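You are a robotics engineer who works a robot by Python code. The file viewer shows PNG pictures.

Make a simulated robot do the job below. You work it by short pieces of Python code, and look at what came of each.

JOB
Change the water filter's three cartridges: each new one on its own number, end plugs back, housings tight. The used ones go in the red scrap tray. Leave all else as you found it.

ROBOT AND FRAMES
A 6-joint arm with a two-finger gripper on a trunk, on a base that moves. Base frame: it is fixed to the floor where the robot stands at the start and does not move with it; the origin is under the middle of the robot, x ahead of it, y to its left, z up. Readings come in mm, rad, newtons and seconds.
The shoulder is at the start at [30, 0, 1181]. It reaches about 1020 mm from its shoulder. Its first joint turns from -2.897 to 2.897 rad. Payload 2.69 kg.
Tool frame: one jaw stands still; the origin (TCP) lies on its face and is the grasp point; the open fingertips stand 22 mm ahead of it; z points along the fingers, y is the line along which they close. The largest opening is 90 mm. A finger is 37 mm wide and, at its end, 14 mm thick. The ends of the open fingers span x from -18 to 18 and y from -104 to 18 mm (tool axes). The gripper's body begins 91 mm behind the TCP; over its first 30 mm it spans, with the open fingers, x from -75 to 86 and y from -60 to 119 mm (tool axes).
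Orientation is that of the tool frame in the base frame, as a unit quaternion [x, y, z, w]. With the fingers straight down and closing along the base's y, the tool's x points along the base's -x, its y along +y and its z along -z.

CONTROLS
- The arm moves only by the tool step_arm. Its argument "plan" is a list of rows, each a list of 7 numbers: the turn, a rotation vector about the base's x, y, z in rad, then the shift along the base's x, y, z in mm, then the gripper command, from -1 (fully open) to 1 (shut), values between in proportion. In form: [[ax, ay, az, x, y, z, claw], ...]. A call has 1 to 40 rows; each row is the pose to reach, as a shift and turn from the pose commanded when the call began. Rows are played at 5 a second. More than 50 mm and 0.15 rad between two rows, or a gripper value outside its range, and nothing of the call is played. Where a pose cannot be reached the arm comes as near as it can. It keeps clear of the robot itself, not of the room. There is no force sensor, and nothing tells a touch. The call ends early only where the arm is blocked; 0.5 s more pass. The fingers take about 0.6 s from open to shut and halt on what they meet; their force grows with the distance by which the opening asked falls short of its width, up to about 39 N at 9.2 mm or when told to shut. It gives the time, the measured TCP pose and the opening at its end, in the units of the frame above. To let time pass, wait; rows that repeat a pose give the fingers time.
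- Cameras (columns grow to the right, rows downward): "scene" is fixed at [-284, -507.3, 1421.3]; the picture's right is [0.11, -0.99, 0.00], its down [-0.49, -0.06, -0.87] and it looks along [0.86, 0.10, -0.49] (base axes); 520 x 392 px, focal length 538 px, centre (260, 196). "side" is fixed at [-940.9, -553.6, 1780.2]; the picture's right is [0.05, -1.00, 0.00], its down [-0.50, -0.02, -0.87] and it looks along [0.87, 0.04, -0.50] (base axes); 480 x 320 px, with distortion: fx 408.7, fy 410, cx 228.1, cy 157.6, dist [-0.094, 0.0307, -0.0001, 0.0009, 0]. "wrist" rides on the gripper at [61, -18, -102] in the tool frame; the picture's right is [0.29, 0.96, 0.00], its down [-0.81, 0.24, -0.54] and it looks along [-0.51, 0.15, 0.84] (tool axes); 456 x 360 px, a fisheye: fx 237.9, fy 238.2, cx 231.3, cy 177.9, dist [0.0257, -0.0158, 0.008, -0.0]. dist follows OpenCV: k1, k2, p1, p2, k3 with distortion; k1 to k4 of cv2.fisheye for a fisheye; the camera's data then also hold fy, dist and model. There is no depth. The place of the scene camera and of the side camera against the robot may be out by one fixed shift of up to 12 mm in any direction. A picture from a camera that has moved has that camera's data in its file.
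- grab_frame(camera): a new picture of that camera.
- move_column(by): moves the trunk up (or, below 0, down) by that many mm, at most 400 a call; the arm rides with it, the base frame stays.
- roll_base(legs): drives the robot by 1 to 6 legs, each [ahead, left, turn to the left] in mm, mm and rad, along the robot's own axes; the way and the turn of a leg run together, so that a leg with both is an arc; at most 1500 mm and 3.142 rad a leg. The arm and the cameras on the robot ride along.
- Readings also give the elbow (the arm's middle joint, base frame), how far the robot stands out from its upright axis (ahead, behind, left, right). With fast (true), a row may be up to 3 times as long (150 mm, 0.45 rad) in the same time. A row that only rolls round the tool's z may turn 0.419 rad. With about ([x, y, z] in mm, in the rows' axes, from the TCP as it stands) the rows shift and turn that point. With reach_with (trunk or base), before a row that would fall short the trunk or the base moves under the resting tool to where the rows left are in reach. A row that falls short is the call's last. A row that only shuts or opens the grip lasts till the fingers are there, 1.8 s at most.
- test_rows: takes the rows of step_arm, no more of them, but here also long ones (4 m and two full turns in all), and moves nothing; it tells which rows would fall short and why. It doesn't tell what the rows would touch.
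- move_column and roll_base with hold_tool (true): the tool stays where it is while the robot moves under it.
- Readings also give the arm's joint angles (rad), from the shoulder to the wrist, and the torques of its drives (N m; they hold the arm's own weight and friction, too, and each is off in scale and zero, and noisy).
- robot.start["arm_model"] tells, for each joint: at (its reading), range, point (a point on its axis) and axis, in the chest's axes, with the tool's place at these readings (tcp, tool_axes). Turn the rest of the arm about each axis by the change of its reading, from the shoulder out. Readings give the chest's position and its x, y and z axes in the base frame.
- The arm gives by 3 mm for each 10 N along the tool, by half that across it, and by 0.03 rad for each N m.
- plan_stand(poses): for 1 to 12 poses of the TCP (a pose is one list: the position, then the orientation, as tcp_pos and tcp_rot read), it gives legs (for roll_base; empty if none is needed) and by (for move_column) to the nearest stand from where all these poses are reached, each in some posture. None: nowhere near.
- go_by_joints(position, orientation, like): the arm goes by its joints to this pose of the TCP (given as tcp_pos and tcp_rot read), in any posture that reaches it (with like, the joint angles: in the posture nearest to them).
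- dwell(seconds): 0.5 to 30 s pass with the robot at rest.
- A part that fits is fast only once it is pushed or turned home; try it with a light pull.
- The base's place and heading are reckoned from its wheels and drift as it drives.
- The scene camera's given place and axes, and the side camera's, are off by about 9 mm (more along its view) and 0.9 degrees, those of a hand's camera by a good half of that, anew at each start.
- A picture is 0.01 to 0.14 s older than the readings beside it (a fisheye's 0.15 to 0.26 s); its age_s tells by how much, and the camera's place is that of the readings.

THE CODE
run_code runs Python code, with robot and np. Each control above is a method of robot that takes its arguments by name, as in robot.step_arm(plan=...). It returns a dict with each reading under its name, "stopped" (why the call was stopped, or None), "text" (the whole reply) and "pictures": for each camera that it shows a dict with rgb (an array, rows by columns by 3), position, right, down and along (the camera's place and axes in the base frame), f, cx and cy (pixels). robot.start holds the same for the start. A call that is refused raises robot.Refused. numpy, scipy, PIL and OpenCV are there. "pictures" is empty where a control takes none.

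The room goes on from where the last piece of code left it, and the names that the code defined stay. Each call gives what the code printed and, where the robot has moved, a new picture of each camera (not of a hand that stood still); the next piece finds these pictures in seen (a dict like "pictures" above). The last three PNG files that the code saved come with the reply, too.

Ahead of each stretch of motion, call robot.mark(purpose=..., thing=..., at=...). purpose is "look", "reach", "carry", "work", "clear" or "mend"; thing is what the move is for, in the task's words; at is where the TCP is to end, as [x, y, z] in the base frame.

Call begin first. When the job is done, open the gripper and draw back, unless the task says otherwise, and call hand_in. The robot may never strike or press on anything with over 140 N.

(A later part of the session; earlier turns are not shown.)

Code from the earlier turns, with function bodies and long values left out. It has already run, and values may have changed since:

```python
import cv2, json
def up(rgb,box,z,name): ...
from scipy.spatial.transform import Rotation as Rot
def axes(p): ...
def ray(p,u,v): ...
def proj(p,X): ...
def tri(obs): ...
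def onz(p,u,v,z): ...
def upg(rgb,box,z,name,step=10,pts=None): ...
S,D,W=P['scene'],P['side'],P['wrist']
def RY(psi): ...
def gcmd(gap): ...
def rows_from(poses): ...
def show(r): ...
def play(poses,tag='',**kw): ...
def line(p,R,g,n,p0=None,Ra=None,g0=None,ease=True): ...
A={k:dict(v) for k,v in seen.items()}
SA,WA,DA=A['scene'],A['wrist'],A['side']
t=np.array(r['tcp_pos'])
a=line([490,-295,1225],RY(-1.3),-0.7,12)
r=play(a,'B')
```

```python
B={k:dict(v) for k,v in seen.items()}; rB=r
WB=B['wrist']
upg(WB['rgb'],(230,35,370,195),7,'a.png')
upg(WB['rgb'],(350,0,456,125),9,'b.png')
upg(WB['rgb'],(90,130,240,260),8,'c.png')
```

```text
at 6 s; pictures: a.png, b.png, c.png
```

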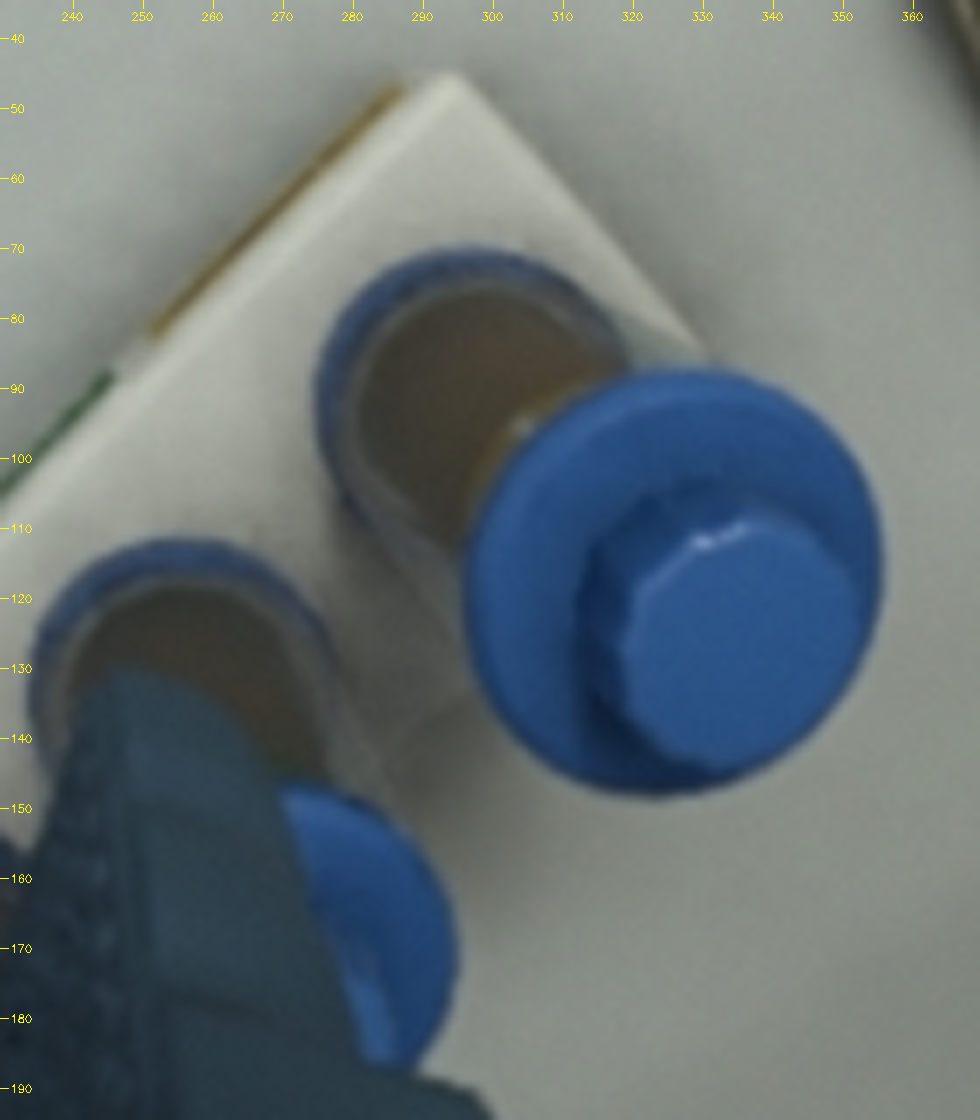

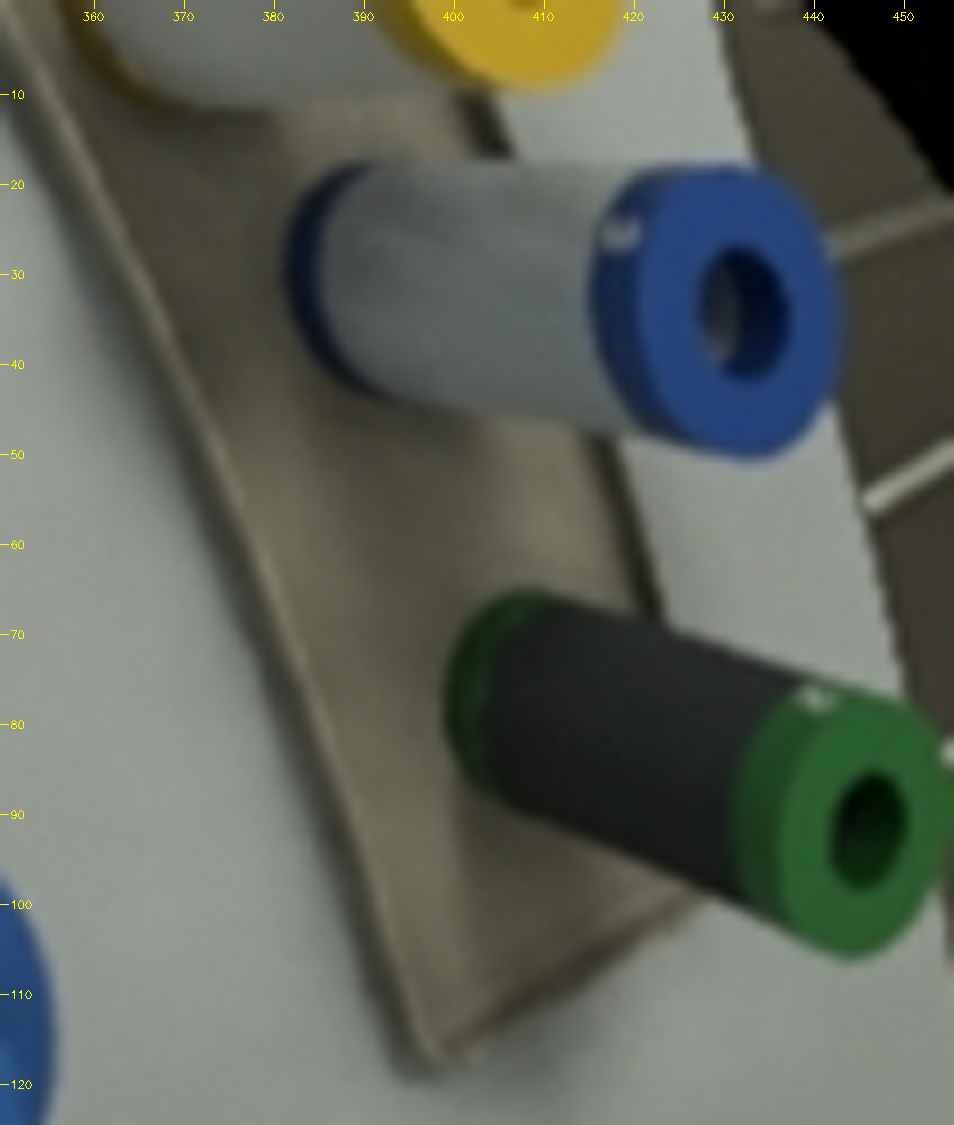

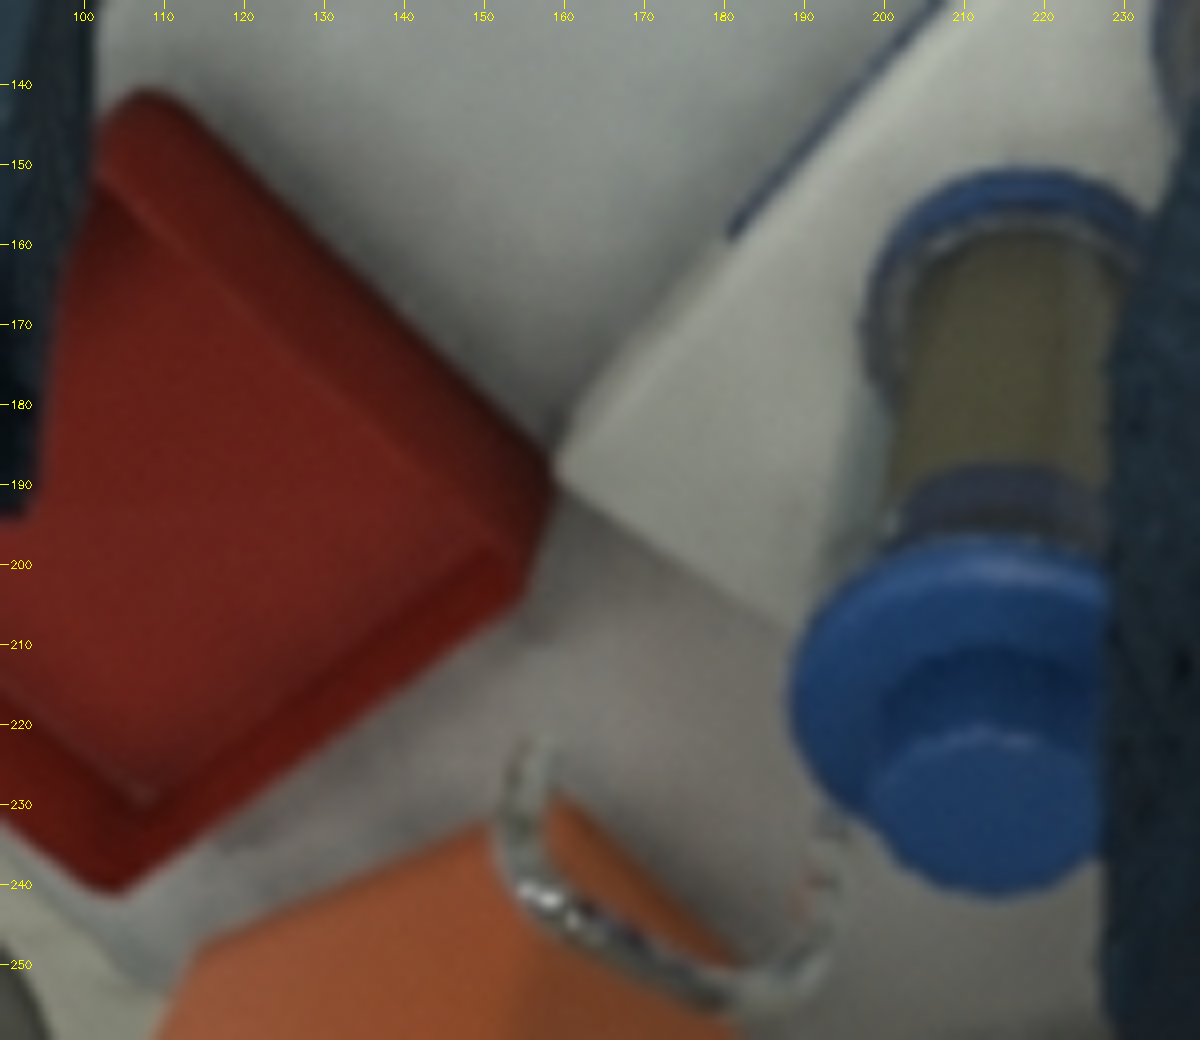

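```python
from scipy.optimize import least_squares
def corr(p,c):
    # c: rotvec (cam frame), shift (cam frame)
    M=axes(p); Rm=Rot.from_rotvec(c[:3]).as_matrix()
    M2=Rm.T@M; q=dict(p); q['right'],q['down'],q['along']=M2; q['position']=np.array(p['position'],float)+M.T@np.array(c[3:6]); return q
V={'S':('s',SA),'D':('d',DA),'W0':('w',W),'WA':('w',WA),'WB':('w',WB)}
OBS={'k1':{'S':(169.6,84.5),'D':(169.2,114.2),'WB':(335.5,126)},
'k2':{'S':(223.9,89.8),'D':(191.8,116.5)},
'k3':{'S':(281.3,95.2),'D':(215.6,119.2),'WA':(180.7,247),'WB':(213.8,231.3)},
'yel':{'S':(54,125),'D':(117.1,130.6),'W0':(364,341),'WA':(362.5,257.7)},
'blue':{'S':(75.8,109.5),'D':(124,123),'WA':(342,276.3),'WB':(432.3,34.3)},
'green':{'S':(112.5,93.5),'D':(138.5,114.5),'WB':(446,91.7)},
'l3tr':{'S':(296.3,209.3),'W0':(195,280),'WA':(184.8,148),'WB':(181.5,159.5),'D':(222.3,166)},
'l3br':{'S':(296,219.3),'W0':(196,270.7),'WA':(187,144),'D':(222.3,169.7)},
'l3tl':{'S':(246.7,202.3),'WA':(225.3,165),'D':(202,163)},
'l1tl':{'S':(142,187.2),'WB':(287,47.5)},
'l1tr':{'S':(186.7,193.8),'WB':(252,83)},
'l2tl':{'S':(193.3,194.7),'WB':(246,88.5)},
'bfl':{'S':(138.5,183),'WB':(294.5,45),'D':(155.3,155.5)},
'bfr':{'S':(343,212.5),'W0':(153.5,270.5),'WA':(146,135.5),'WB':(159,188)},
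'rbl':{'S':(360.5,207),'W0':(135,271),'WA':(128.5,136),'WB':(154.5,204)},
'rbr':{'WA':(39.5,79),'WB':(104,241.5),'D':(304.5,176)},
}
CAL={'s':np.zeros(6),'d':np.zeros(6),'w':np.zeros(6)}
PT={}
def ba(extra=None,verbose=True):
    names=list(OBS); vs=[v for v in V if V[v][0]=='w']
    for n in names:
        if n not in PT: PT[n]=tri([(corr(V[v][1],CAL[V[v][0]]),*uv) for v,uv in OBS[n].items()])[0]
    x0=np.concatenate([CAL['s'],CAL['d'],CAL['w'],np.zeros(6*len(vs))]+[PT[n] for n in names])
    def unpack(x):
        C={'s':x[:6],'d':x[6:12],'w':x[12:18]}; dv={v:x[18+6*i:24+6*i] for i,v in enumerate(vs)}
        o=18+6*len(vs); Pp={n:x[o+3*i:o+3*i+3] for i,n in enumerate(names)}; return C,dv,Pp
    def res(x,rep=False):
        C,dv,Pp=unpack(x); out=[]
        cams={v:corr(V[v][1],C[V[v][0]]+(dv[v] if v in dv else 0)) for v in V}
        for n in names:
            for v,uv in OBS[n].items():
                e=proj(cams[v],Pp[n])[0]-uv; out+=list(e/(0.5 if n[0] in 'kygp' or n=='blue' else 0.9))
                if rep and np.hypot(*e)>1: print('  big',n,v,e.round(1))
        for k,(a_,b_) in {'s':(.011,8),'d':(.011,8),'w':(.006,3)}.items(): out+=list(C[k][:3]/a_)+list(C[k][3:]/b_)
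        for v in dv: out+=list(dv[v][:3]/.002)+list(dv[v][3:]/.7)
        out+=[(Pp['k1'][2]-Pp['k2'][2])/.3,(Pp['k3'][2]-Pp['k2'][2])/.3,(Pp['yel'][2]-Pp['blue'][2])/.3,(Pp['green'][2]-Pp['blue'][2])/.3]
        out+=list((Pp['k1']+Pp['k3']-2*Pp['k2'])[:2]/.3)
        if extra: out+=list(extra(C,Pp))
        return np.array(out)
    sol=least_squares(res,x0,loss='soft_l1',x_scale='jac'); C,dv,Pp=unpack(sol.x); res(sol.x,verbose)
    CAL.update(C);PT.update(Pp)
    cov=np.linalg.inv(sol.jac.T@sol.jac); sd=np.sqrt(np.diag(cov)); o=18+6*len(vs)
    if verbose:
        for i,k in enumerate('sdw'): print(k,C[k][:3].round(4),C[k][3:].round(1),'sd',sd[6*i:6*i+6].round(4))
        for i,n in enumerate(names): print(n,Pp[n].round(1),sd[o+3*i:o+3*i+3].round(1))
    return dv
dv=ba()
```

```text
big yel W0 [-1.2  0.7]
  big l3tr WB [-0.6  2.4]
  big rbl S [ 1.3 -0.1]
  big rbl WB [ 0.3 -1.4]
s [-0.0179  0.0019  0.0046] [-3.8  6.5  3.7] sd [6.7000e-03 5.3000e-03 4.6000e-03 4.8411e+00 6.5010e+00 4.6943e+00]
d [ 0.0031  0.0051 -0.0138] [ 3.5 -1.7 -6. ] sd [4.7000e-03 4.6000e-03 6.1000e-03 7.6825e+00 7.3101e+00 8.7529e+00]
w [-0.0026  0.0017  0.0061] [-1.5  0.9  0.2] sd [0.0034 0.0042 0.0058 2.0551 2.2507 2.6331]
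k1 [ 589.3 -249.5 1105.9] [2.2 2.  3.5]
k2 [ 572.6 -347.1 1105.9] [1.7 1.6 3.5]
k3 [ 555.9 -444.6 1105.9] [1.6 1.5 3.5]
yel [ 606.5  -13.8 1012.9] [4.5 3.5 4.5]
blue [ 686.5  -23.6 1012.9] [4.2 3.3 4.5]
green [ 783.7  -65.  1012.9] [4.9 3.2 4.5]
l3tr [ 489.9 -477.8  928.4] [2.4 1.7 4.3]
l3br [ 487.6 -478.2  910.4] [3.4 1.8 4.7]
l3tl [ 500.6 -393.1  931. ] [3.8 2.  5. ]
l1tl [ 534.6 -197.4  930.1] [2.8 2.5 4.6]
l1tr [ 521.8 -281.3  928.6] [2.5 2.1 4.5]
l2tl [ 518.5 -294.3  929.6] [2.5 2.1 4.5]
bfl [ 541.6 -188.1  934.4] [2.8 2.4 4.5]
bfr [ 477.2 -555.   936.2] [2.2 1.7 4.2]
rbl [ 481.8 -585.9  945.9] [2.3 1.9 4.2]
rbr [ 405.6 -801.2  943.5] [3.  3.9 5.5]
at 6 s; pictures: none, as the robot has not moved
```

```python
def gp(c,rad,psi,z,dx=0.):
    # TCP for a round thing at c with the fixed jaw rad from its centre; dx = thing's offset along tool x
    return np.array([c[0]-rad*np.sin(psi)+dx*np.cos(psi),c[1]+rad*np.cos(psi)+dx*np.sin(psi),z])
k1=PT['k1'].copy()
a=line(gp(k1,26,-2.9,1155),RY(-2.9),gcmd(62),15)
print(robot.test_rows(plan=rows_from(a))['text'])
r=play(a,'C')
```

```text
every row is in reach
t 9.9 stop None tcp [595.4, -273.7, 1155.8] err [-0.1  1.   0.8] [-0.003  0.006 -0.001] gap 61.8
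  j [0.45, 0.593, 0.0, 1.349, -0.005, 1.199, 2.454] tq [0.53, -34.84, 0.83, -10.96, 0.17, 0.32, -0.09]
at 10 s; pictures: scene, wrist, side
```

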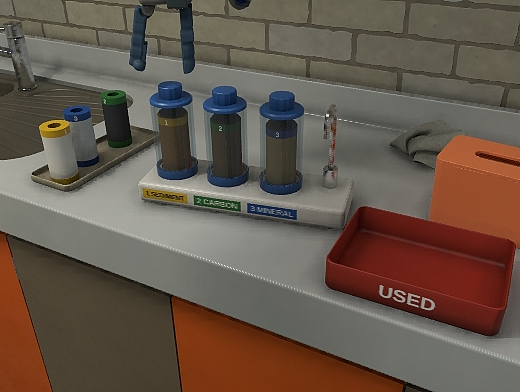

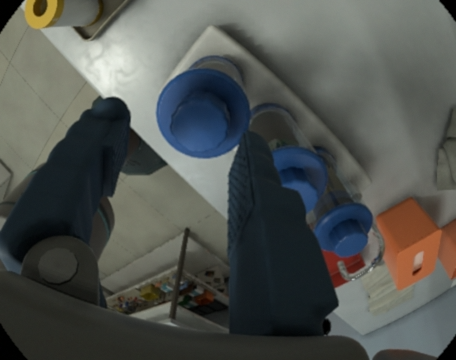

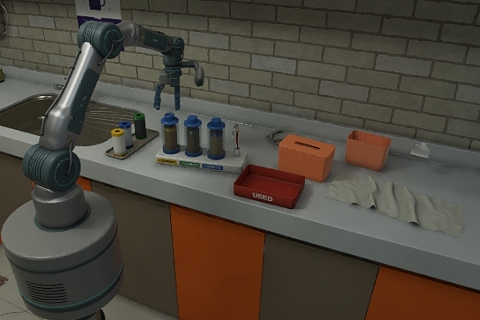

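```python
C_={k:dict(v) for k,v in seen.items()}; rC=r
WC=C_['wrist']
def circ(c,rad,z,n=48):
    t=np.linspace(0,2*np.pi,n,endpoint=False); return np.stack([c[0]+rad*np.cos(t),c[1]+rad*np.sin(t),np.full(n,z)],1)
def cw(p): return corr(p,CAL['w'])
def cs(p): return corr(p,CAL['s'])
def cd(p): return corr(p,CAL['d'])
def gam(rgb,g=0.7): return (255*(rgb/255.)**g).astype(np.uint8)
pts=np.vstack([circ(k1,20.5,1106),circ(k1,37,1080)])
upg(gam(WC['rgb']),(145,15,275,170),7,'a.png',pts=proj(cw(WC),pts))
upg(gam(WC['rgb']),(265,135,400,285),7,'b.png',pts=proj(cw(WC),np.vstack([circ(PT[k],20.5,1106) for k in('k2','k3')])))
upg(gam(WC['rgb']),(15,0,115,50),9,'c.png',pts=proj(cw(WC),circ(PT['yel'],27,1013)))
```

```text
at 10 s; pictures: a.png, b.png, c.png
```

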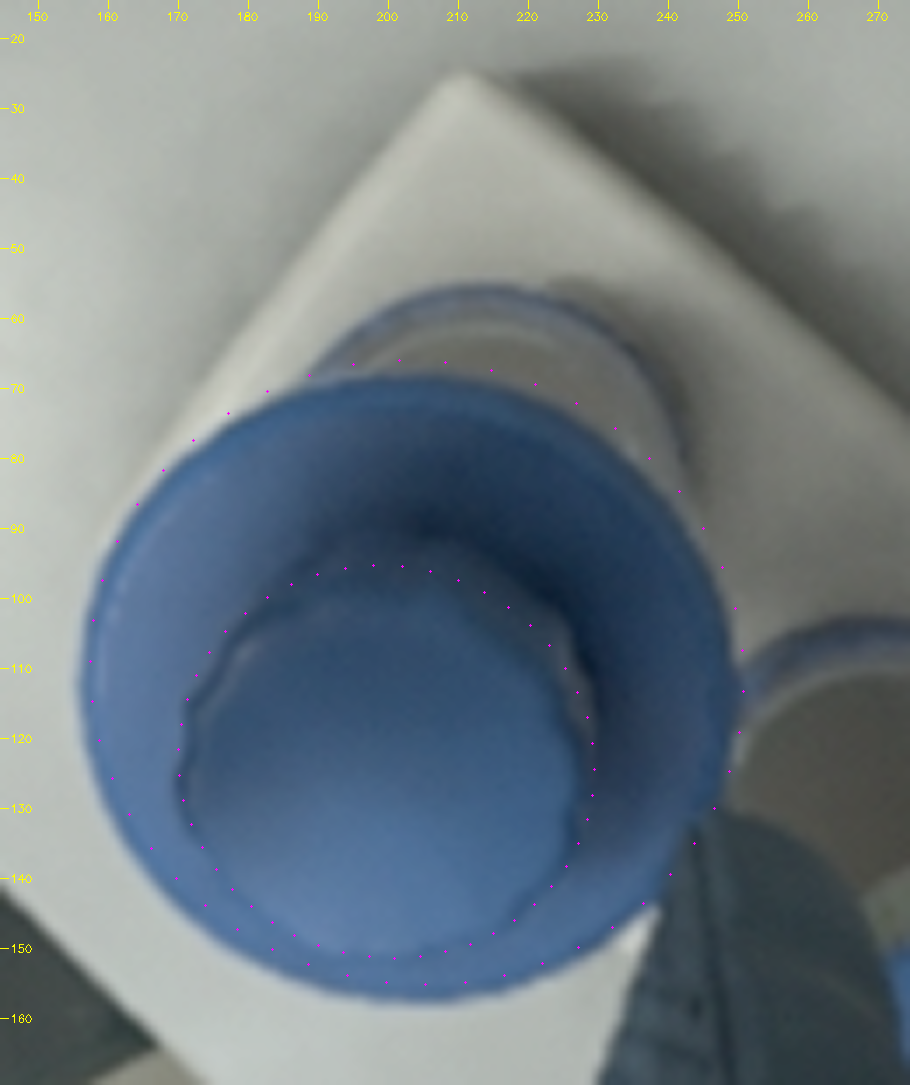

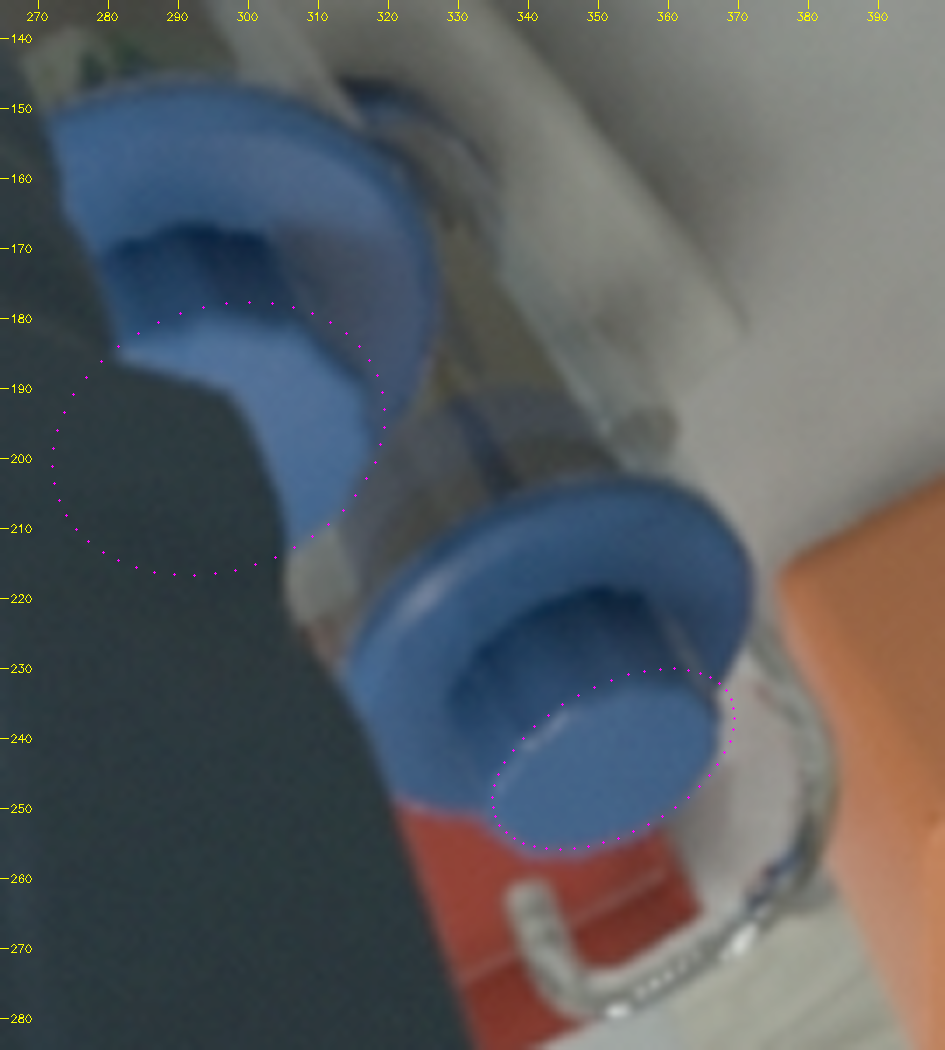

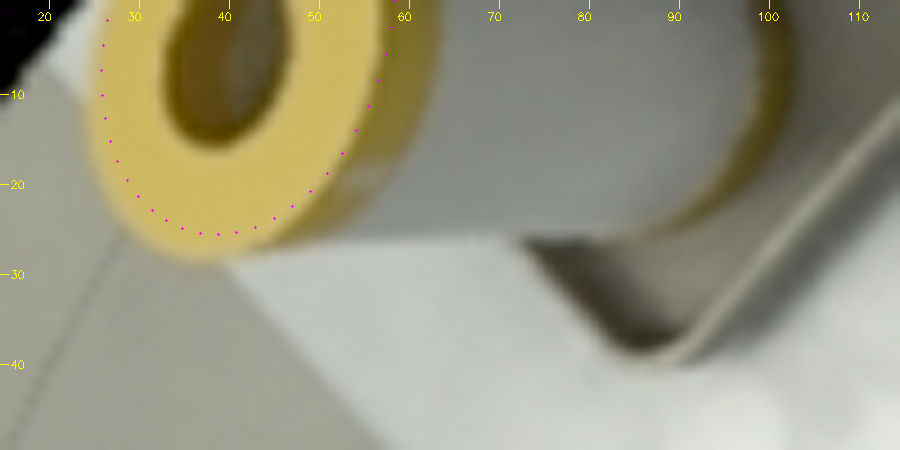

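```python
V['WC']=('w',WC)
OBS['k1']['WC']=tuple(proj(cw(WC),PT['k1'])[0]+[-1.0,1.3])
OBS['k3']['WC']=tuple(proj(cw(WC),PT['k3'])[0]+[-1.2,1.3])
OBS['yel']['WC']=(40,6.2)
OBS['l3tr'].pop('WB')
dv=ba()
def edgepts(p,X,w=3.0,sign=None,chan=None,mask=None):
    # X: closed or open 3D curve samples; returns measured image points, normals, strength
    uv=proj(p,X); t=np.gradient(uv,axis=0); t/=np.linalg.norm(t,axis=1)[:,None]; nrm=np.stack([t[:,1],-t[:,0]],1)
    im=p['rgb'].astype(np.float32) if chan is None else chan(p['rgb'].astype(np.float32))
    if im.ndim==2: im=im[...,None]
    ss=np.arange(-w-1,w+1.01,.25); out=[]
    for q,n,tt in zip(uv,nrm,t):
        acc=0
        for o in (-1,0,1):
            xy=(q+tt*o+ss[:,None]*n).astype(np.float32)
            acc=acc+cv2.remap(im,xy[None,:,0],xy[None,:,1],cv2.INTER_CUBIC).reshape(len(ss),-1)
        d=(acc[6:]-acc[:-6])/3; g=np.linalg.norm(d,axis=1); sm=ss[3:-3]; i=int(np.argmax(g))
        if 0<i<len(g)-1 and 1<q[0]<im.shape[1]-2 and 1<q[1]<im.shape[0]-2:
            o=sm[i]+.25*.5*(g[i-1]-g[i+1])/(g[i-1]-2*g[i]+g[i+1]-1e-9); out.append([*(q+o*n),*n,g[i]])
        else: out.append([*q,*n,0])
    return np.array(out)
pts=[]
for k in('k1','k2','k3'):
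    c=PT[k]; pts+=[circ(c,20,c[2]),circ(c,20,c[2]-24),circ(c,37,c[2]-28),circ(c,38,c[2]-170),circ(c,27,c[2]-62)]
upg(SA['rgb'],(135,70,320,205),7,'a.png',pts=proj(cs(SA),np.vstack(pts)))
```

```text
big yel W0 [-1.1  0.8]
  big rbl S [ 1.3 -0.1]
  big rbl WB [ 0.2 -1.3]
s [-0.0153  0.0011  0.0041] [-3.5  8.9  3.5] sd [6.0000e-03 5.2000e-03 3.6000e-03 4.6916e+00 6.0901e+00 4.4492e+00]
d [ 0.0035  0.0047 -0.0136] [ 3.7 -1.2 -6.2] sd [4.6000e-03 4.6000e-03 5.1000e-03 7.7056e+00 7.1899e+00 8.5687e+00]
w [-0.0026  0.0029  0.0056] [-1.7  0.3 -0.4] sd [0.0031 0.0033 0.0044 1.2296 1.925  2.5433]
k1 [ 588.9 -248.9 1106. ] [1.1 1.  3.2]
k2 [ 572.1 -346.5 1106. ] [0.8 0.8 3.2]
k3 [ 555.2 -444.2 1106.1] [0.9 0.9 3.2]
yel [ 603.9  -14.2 1014.2] [2.1 2.3 3.6]
blue [ 684.9  -23.5 1014.2] [2.7 2.5 3.7]
green [ 782.   -64.7 1014.2] [3.3 2.5 3.7]
l3tr [ 485.5 -478.1  932.1] [3.3 1.3 4.5]
l3br [ 486.6 -477.8  911. ] [3.3 1.4 4.6]
l3tl [ 499.4 -392.8  931.7] [3.6 1.6 4.8]
l1tl [ 534.1 -196.8  930.4] [2.2 1.8 4.3]
l1tr [ 521.4 -280.7  928.8] [2.  1.6 4.3]
l2tl [ 518.  -293.7  929.8] [2.  1.5 4.2]
bfl [ 541.1 -187.5  934.7] [2.2 1.8 4.2]
bfr [ 476.8 -554.6  936.3] [2.  1.4 4. ]
rbl [ 481.4 -585.6  946. ] [2.2 1.7 4. ]
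rbr [ 405.3 -800.7  943.5] [3.  3.9 5.3]
at 10 s; pictures: a.png
```

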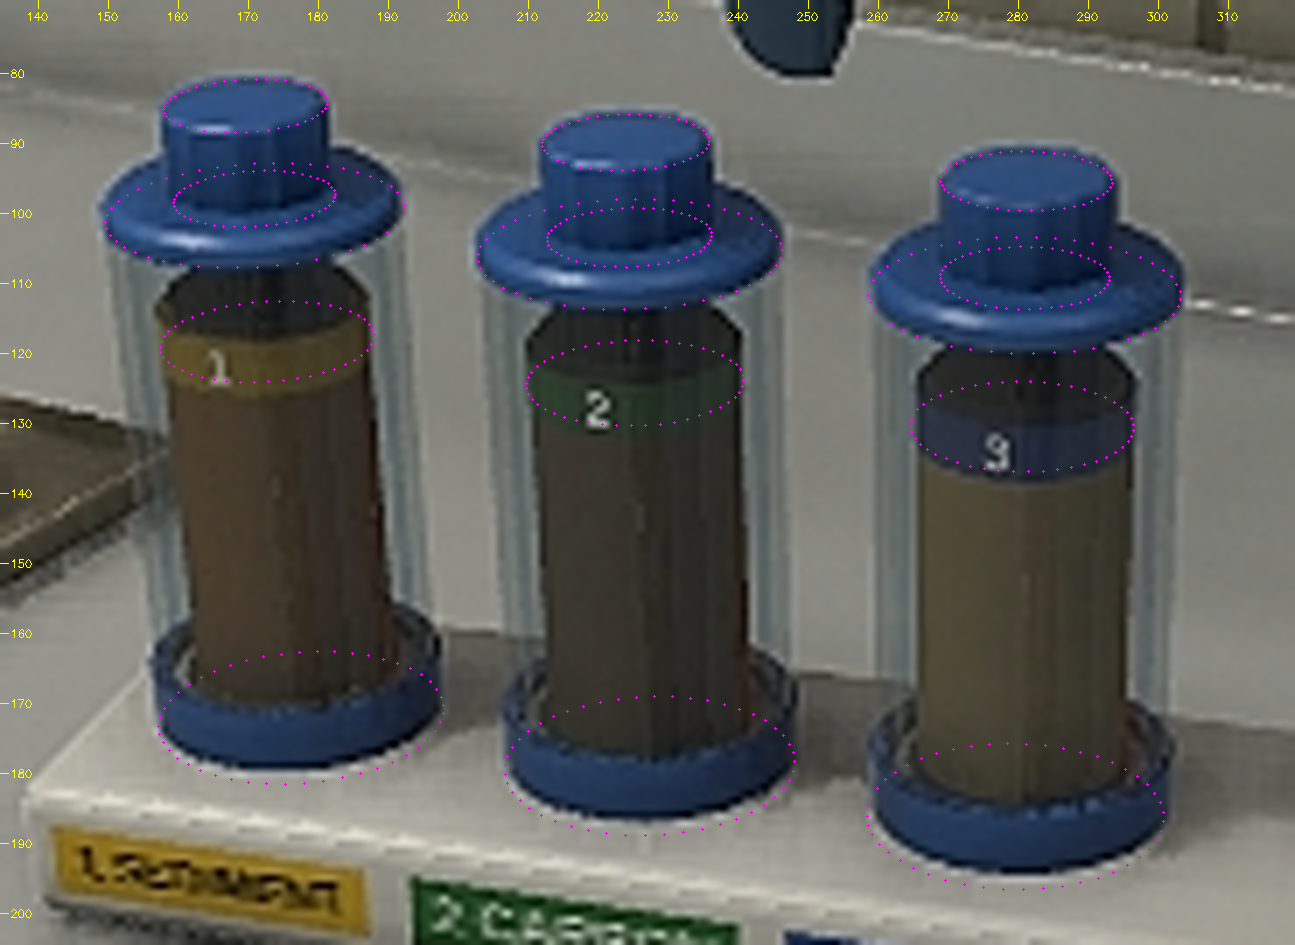

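```python
def T(r,pl): return np.array(r['tcp_pos'])+Rot.from_quat(r['tcp_rot']).apply(np.array(pl,float))
def tipcurve(y,rad=18.5,z0=22):
    t=np.linspace(-np.pi/2,np.pi/2,15); return np.stack([rad*np.sin(t),np.full(15,y),z0-rad+rad*np.cos(t)],1)
SC=C_['scene']
pts=np.vstack([T(rC,tipcurve(0)),T(rC,tipcurve(-61.8)),T(rC,[[x,0,z] for x in(-18.5,18.5) for z in range(-60,0,6)])])
upg(SC['rgb'],(115,0,215,110),9,'a.png',pts=proj(cs(SC),pts))
pts=np.vstack([T(rB,tipcurve(0)),T(rB,tipcurve(-77)),T(rB,[[x,0,z] for x in(-18.5,18.5) for z in range(-60,0,6)])])
upg(B['scene']['rgb'],(140,0,220,70),9,'b.png',pts=proj(cs(SC),pts))
pts=np.vstack([T(rC,tipcurve(0)),T(rC,tipcurve(-61.8)),T(rC,[[x,0,z] for x in(-18.5,18.5) for z in range(-60,0,6)])])
upg(gam(WC['rgb'],.5),(20,80,340,340),4,'c.png',20,pts=proj(cw(WC),pts))
```

```text
at 10 s; pictures: a.png, b.png, c.png
```

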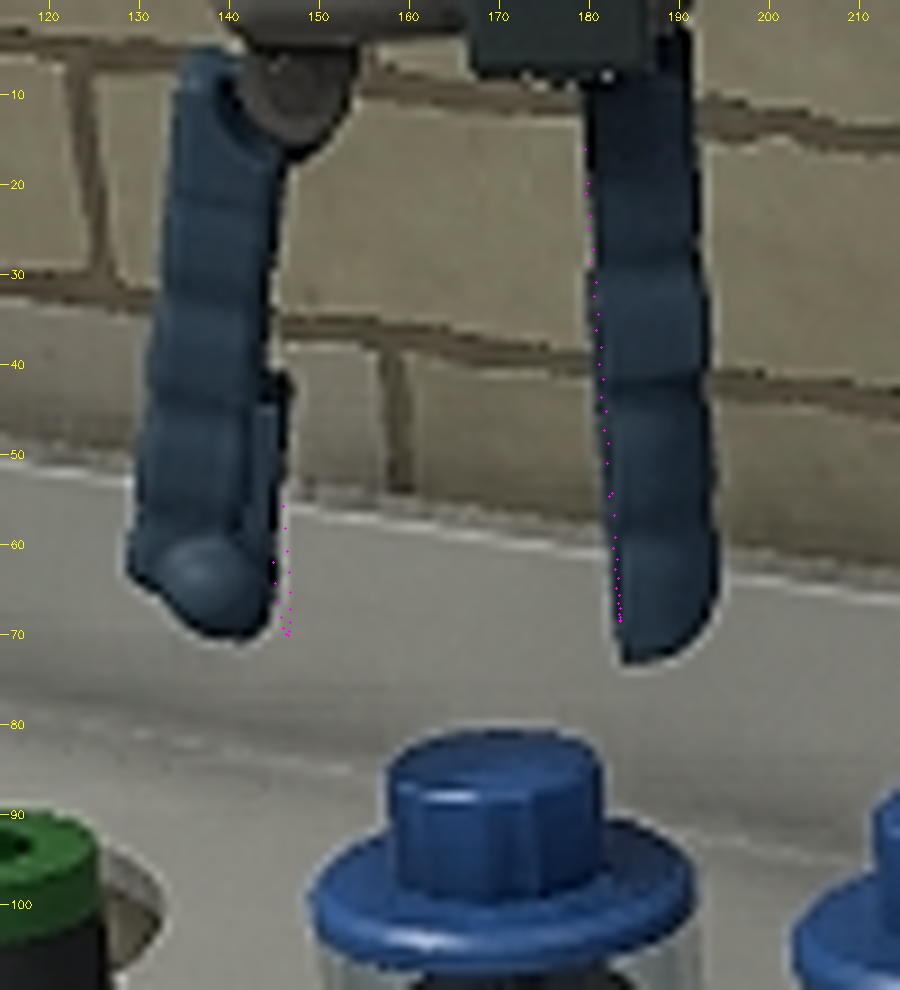

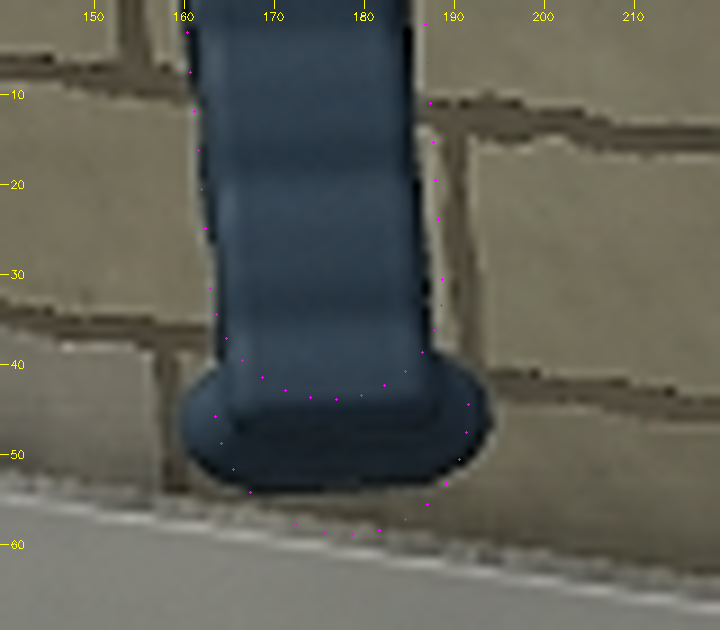

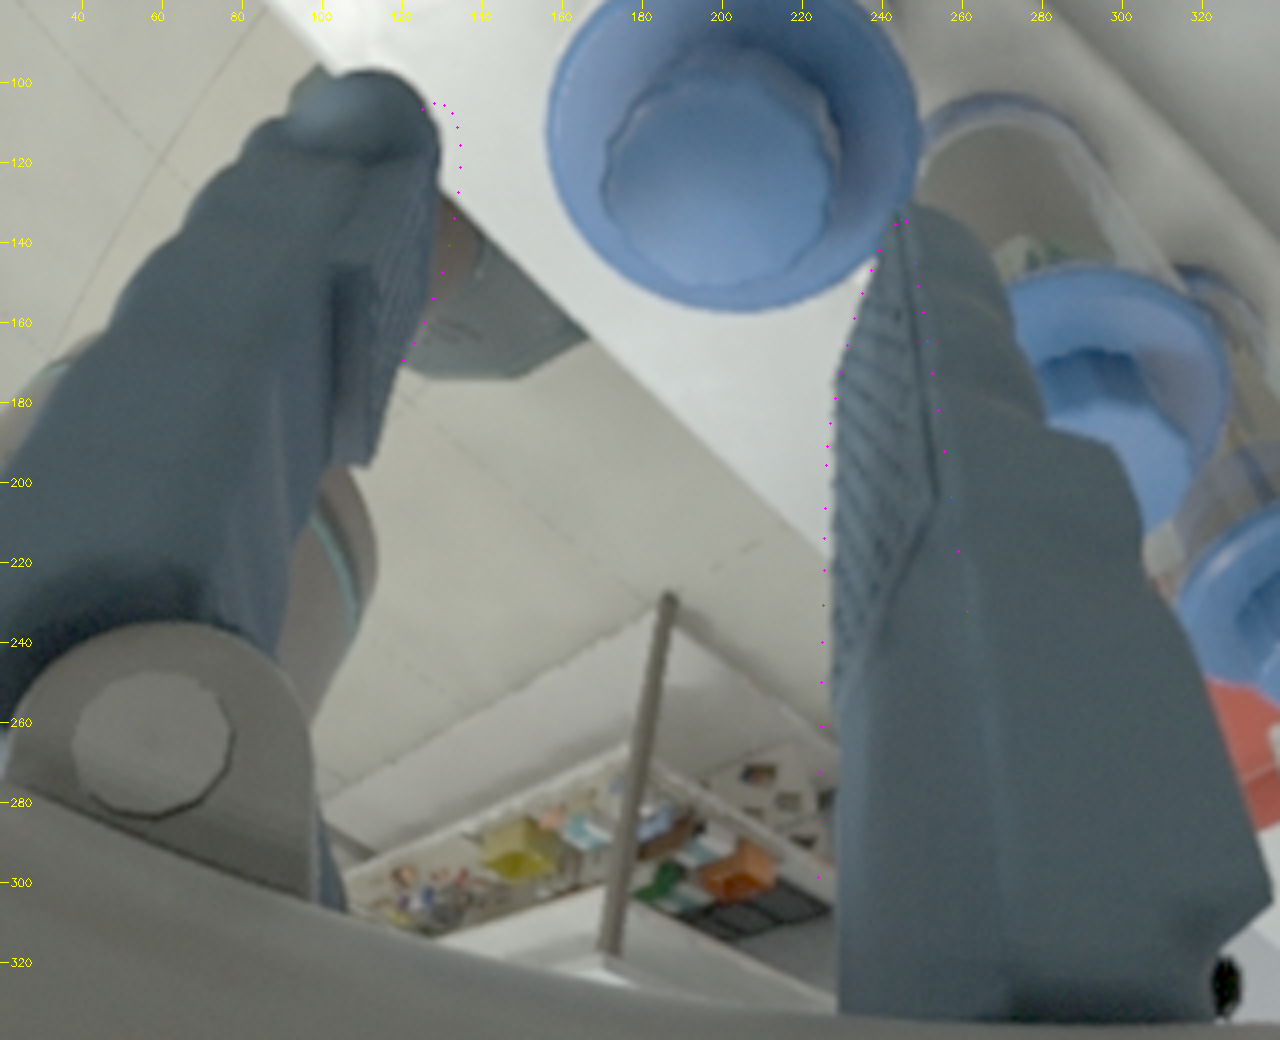

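```python
k1=PT['k1'].copy()
robot.mark(purpose='reach',thing='housing 1',at=list(gp(k1,20.3,-2.9,1112)))
a=line(gp(k1,23,-2.9,1116),RY(-2.9),gcmd(54),4)
a+=[(gp(k1,21,-2.9,1112.5),RY(-2.9),gcmd(50)),(gp(k1,20.3,-2.9,1112),RY(-2.9),gcmd(44)),(gp(k1,20.3,-2.9,1112),RY(-2.9),1)]
r=play(a,'grip1')
```

```text
t 12.5 stop None tcp [592.2, -268.2, 1112.6] err [-1.6  0.4  0.6] [-0.004  0.003 -0.001] gap 40.2
  j [0.442, 0.62, 0.0, 1.422, -0.005, 1.098, 2.461] tq [-0.55, -33.96, 0.87, -9.9, 0.53, 0.7, -0.15]
at 13 s; pictures: scene, wrist, side
```

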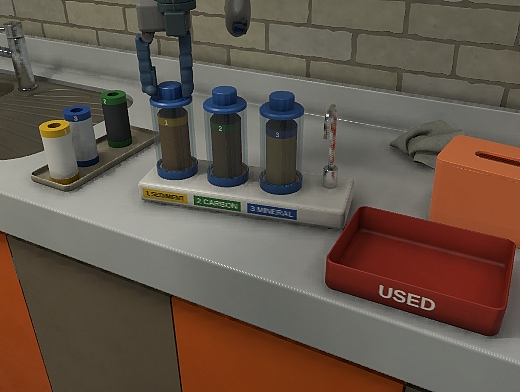

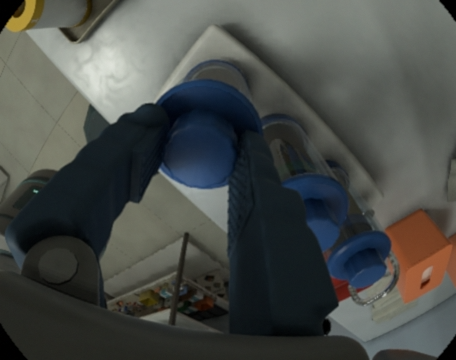

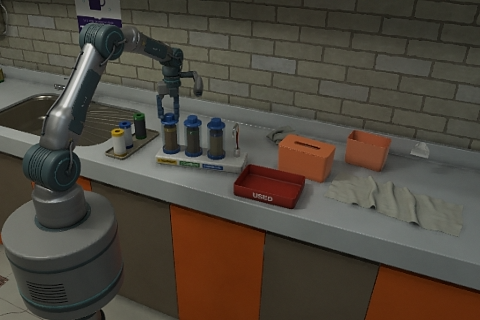

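```python
G1={k:dict(v) for k,v in seen.items()}; rG1=r
pts=np.vstack([circ(k1,20.5,1106),circ(k1,37,1080)])
upg(gam(G1['wrist']['rgb'],.55),(130,50,290,200),6,'a.png',pts=proj(cw(G1['wrist']),pts))
upg(G1['scene']['rgb'],(130,40,215,190),7,'b.png')
```

```text
at 13 s; pictures: a.png, b.png
```

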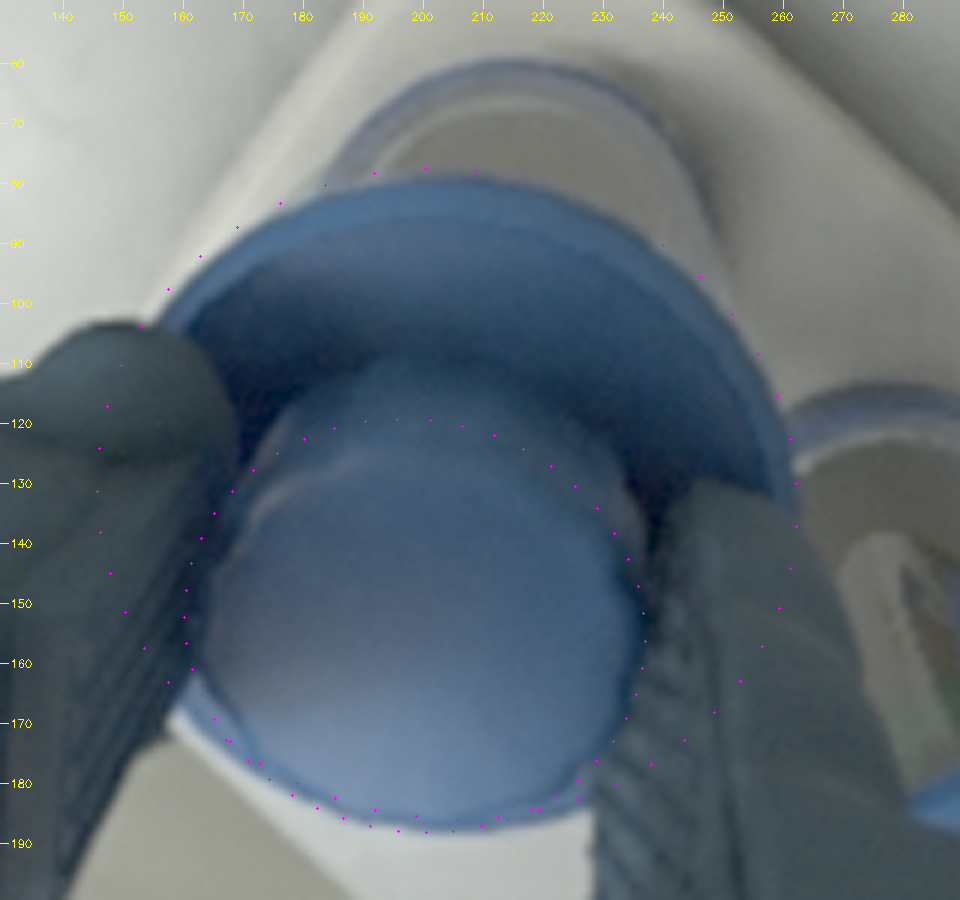

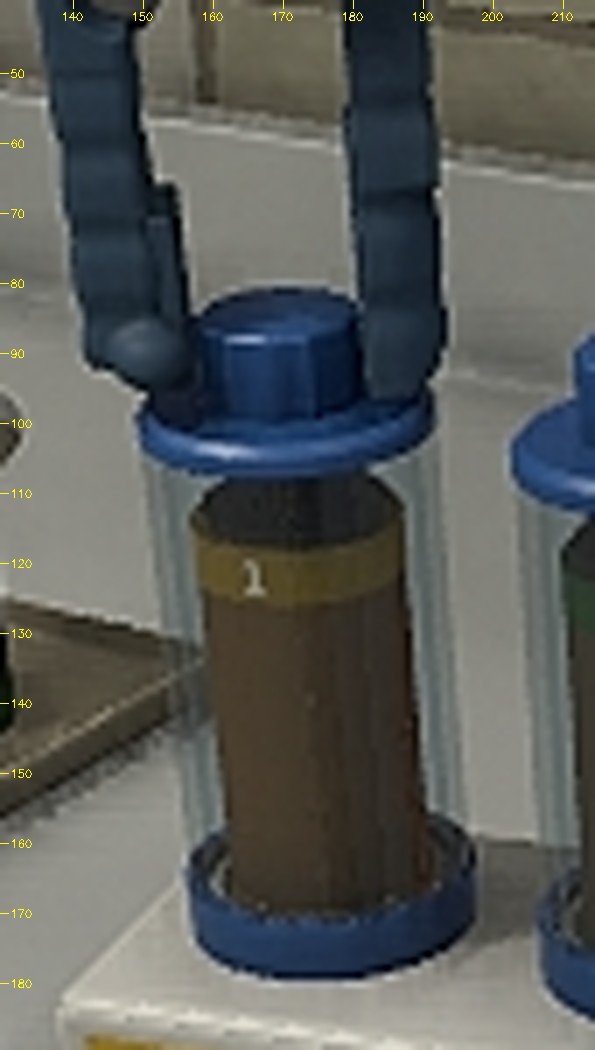

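```python
def turn(c,rad,psi0,psi1,z0,z1,g=1,step=0.14,dx=0.):
    n=int(np.ceil(abs(psi1-psi0)/step))
    return [(gp(c,rad,psi0+(psi1-psi0)*i/n,z0+(z1-z0)*i/n,dx),RY(psi0+(psi1-psi0)*i/n),g) for i in range(1,n+1)]
robot.mark(purpose='work',thing='housing 1',at=list(gp(k1,20.3,-2.1,1113)))
r=play(turn(k1,20.3,-2.9,-2.1,1112,1113,step=0.12),'t1')
sc=robot.grab_frame(camera='scene')['pictures']['scene']
upg(np.hstack([G1['scene']['rgb'][40:210,130:215],sc['rgb'][40:210,130:215]]),(0,0,170,170),6,'b.png')
```

```text
t 14.3 stop None tcp [606.9, -259.0, 1114.2] err [0.4 0.1 1.2] [-0.006 -0.001  0.003] gap 40.2
  j [0.421, 0.634, 0.0, 1.393, -0.005, 1.108, 1.681] tq [-1.3, -34.45, 1.34, -7.73, 0.83, 1.94, 0.04]
at 14 s; pictures: scene, wrist, side, b.png
```

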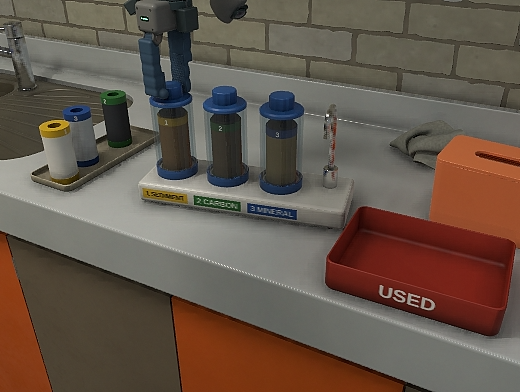

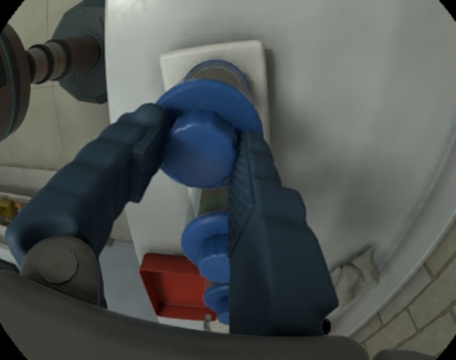

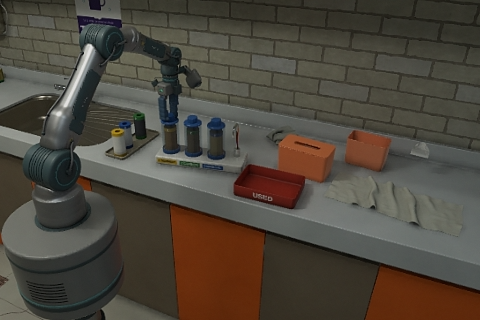

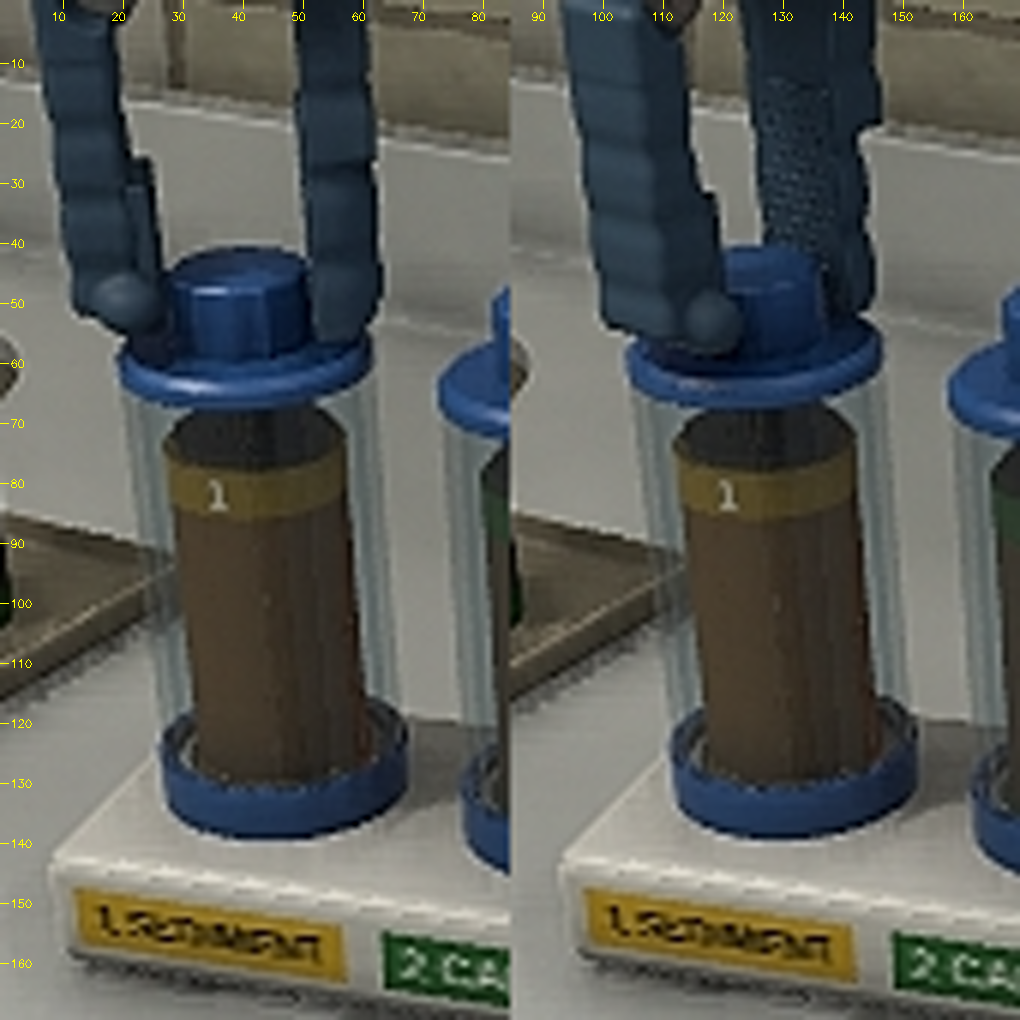

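```python
c1=np.array([589.8,-248.8])
robot.mark(purpose='work',thing='housing 1',at=list(gp(c1,20.5,-0.9,1115.5,.8)))
r=play(turn(c1,20.5,-2.1,-0.9,1113,1115.5,dx=.8),'t2')
sc=robot.grab_frame(camera='scene')['pictures']['scene']
upg(np.hstack([G1['scene']['rgb'][40:210,130:215],sc['rgb'][40:210,130:215]]),(0,0,170,170),6,'b.png')
```

```text
t 16.4 stop None tcp [606.0, -236.5, 1113.8] err [-0.4  0.2 -1.7] [-0.003 -0.007 -0.   ] gap 40.2
  j [0.387, 0.609, 0.0, 1.435, -0.002, 1.086, 0.511] tq [-1.28, -36.96, 1.18, -10.86, 0.86, 1.23, 0.02]
at 16 s; pictures: scene, wrist, side, b.png
```

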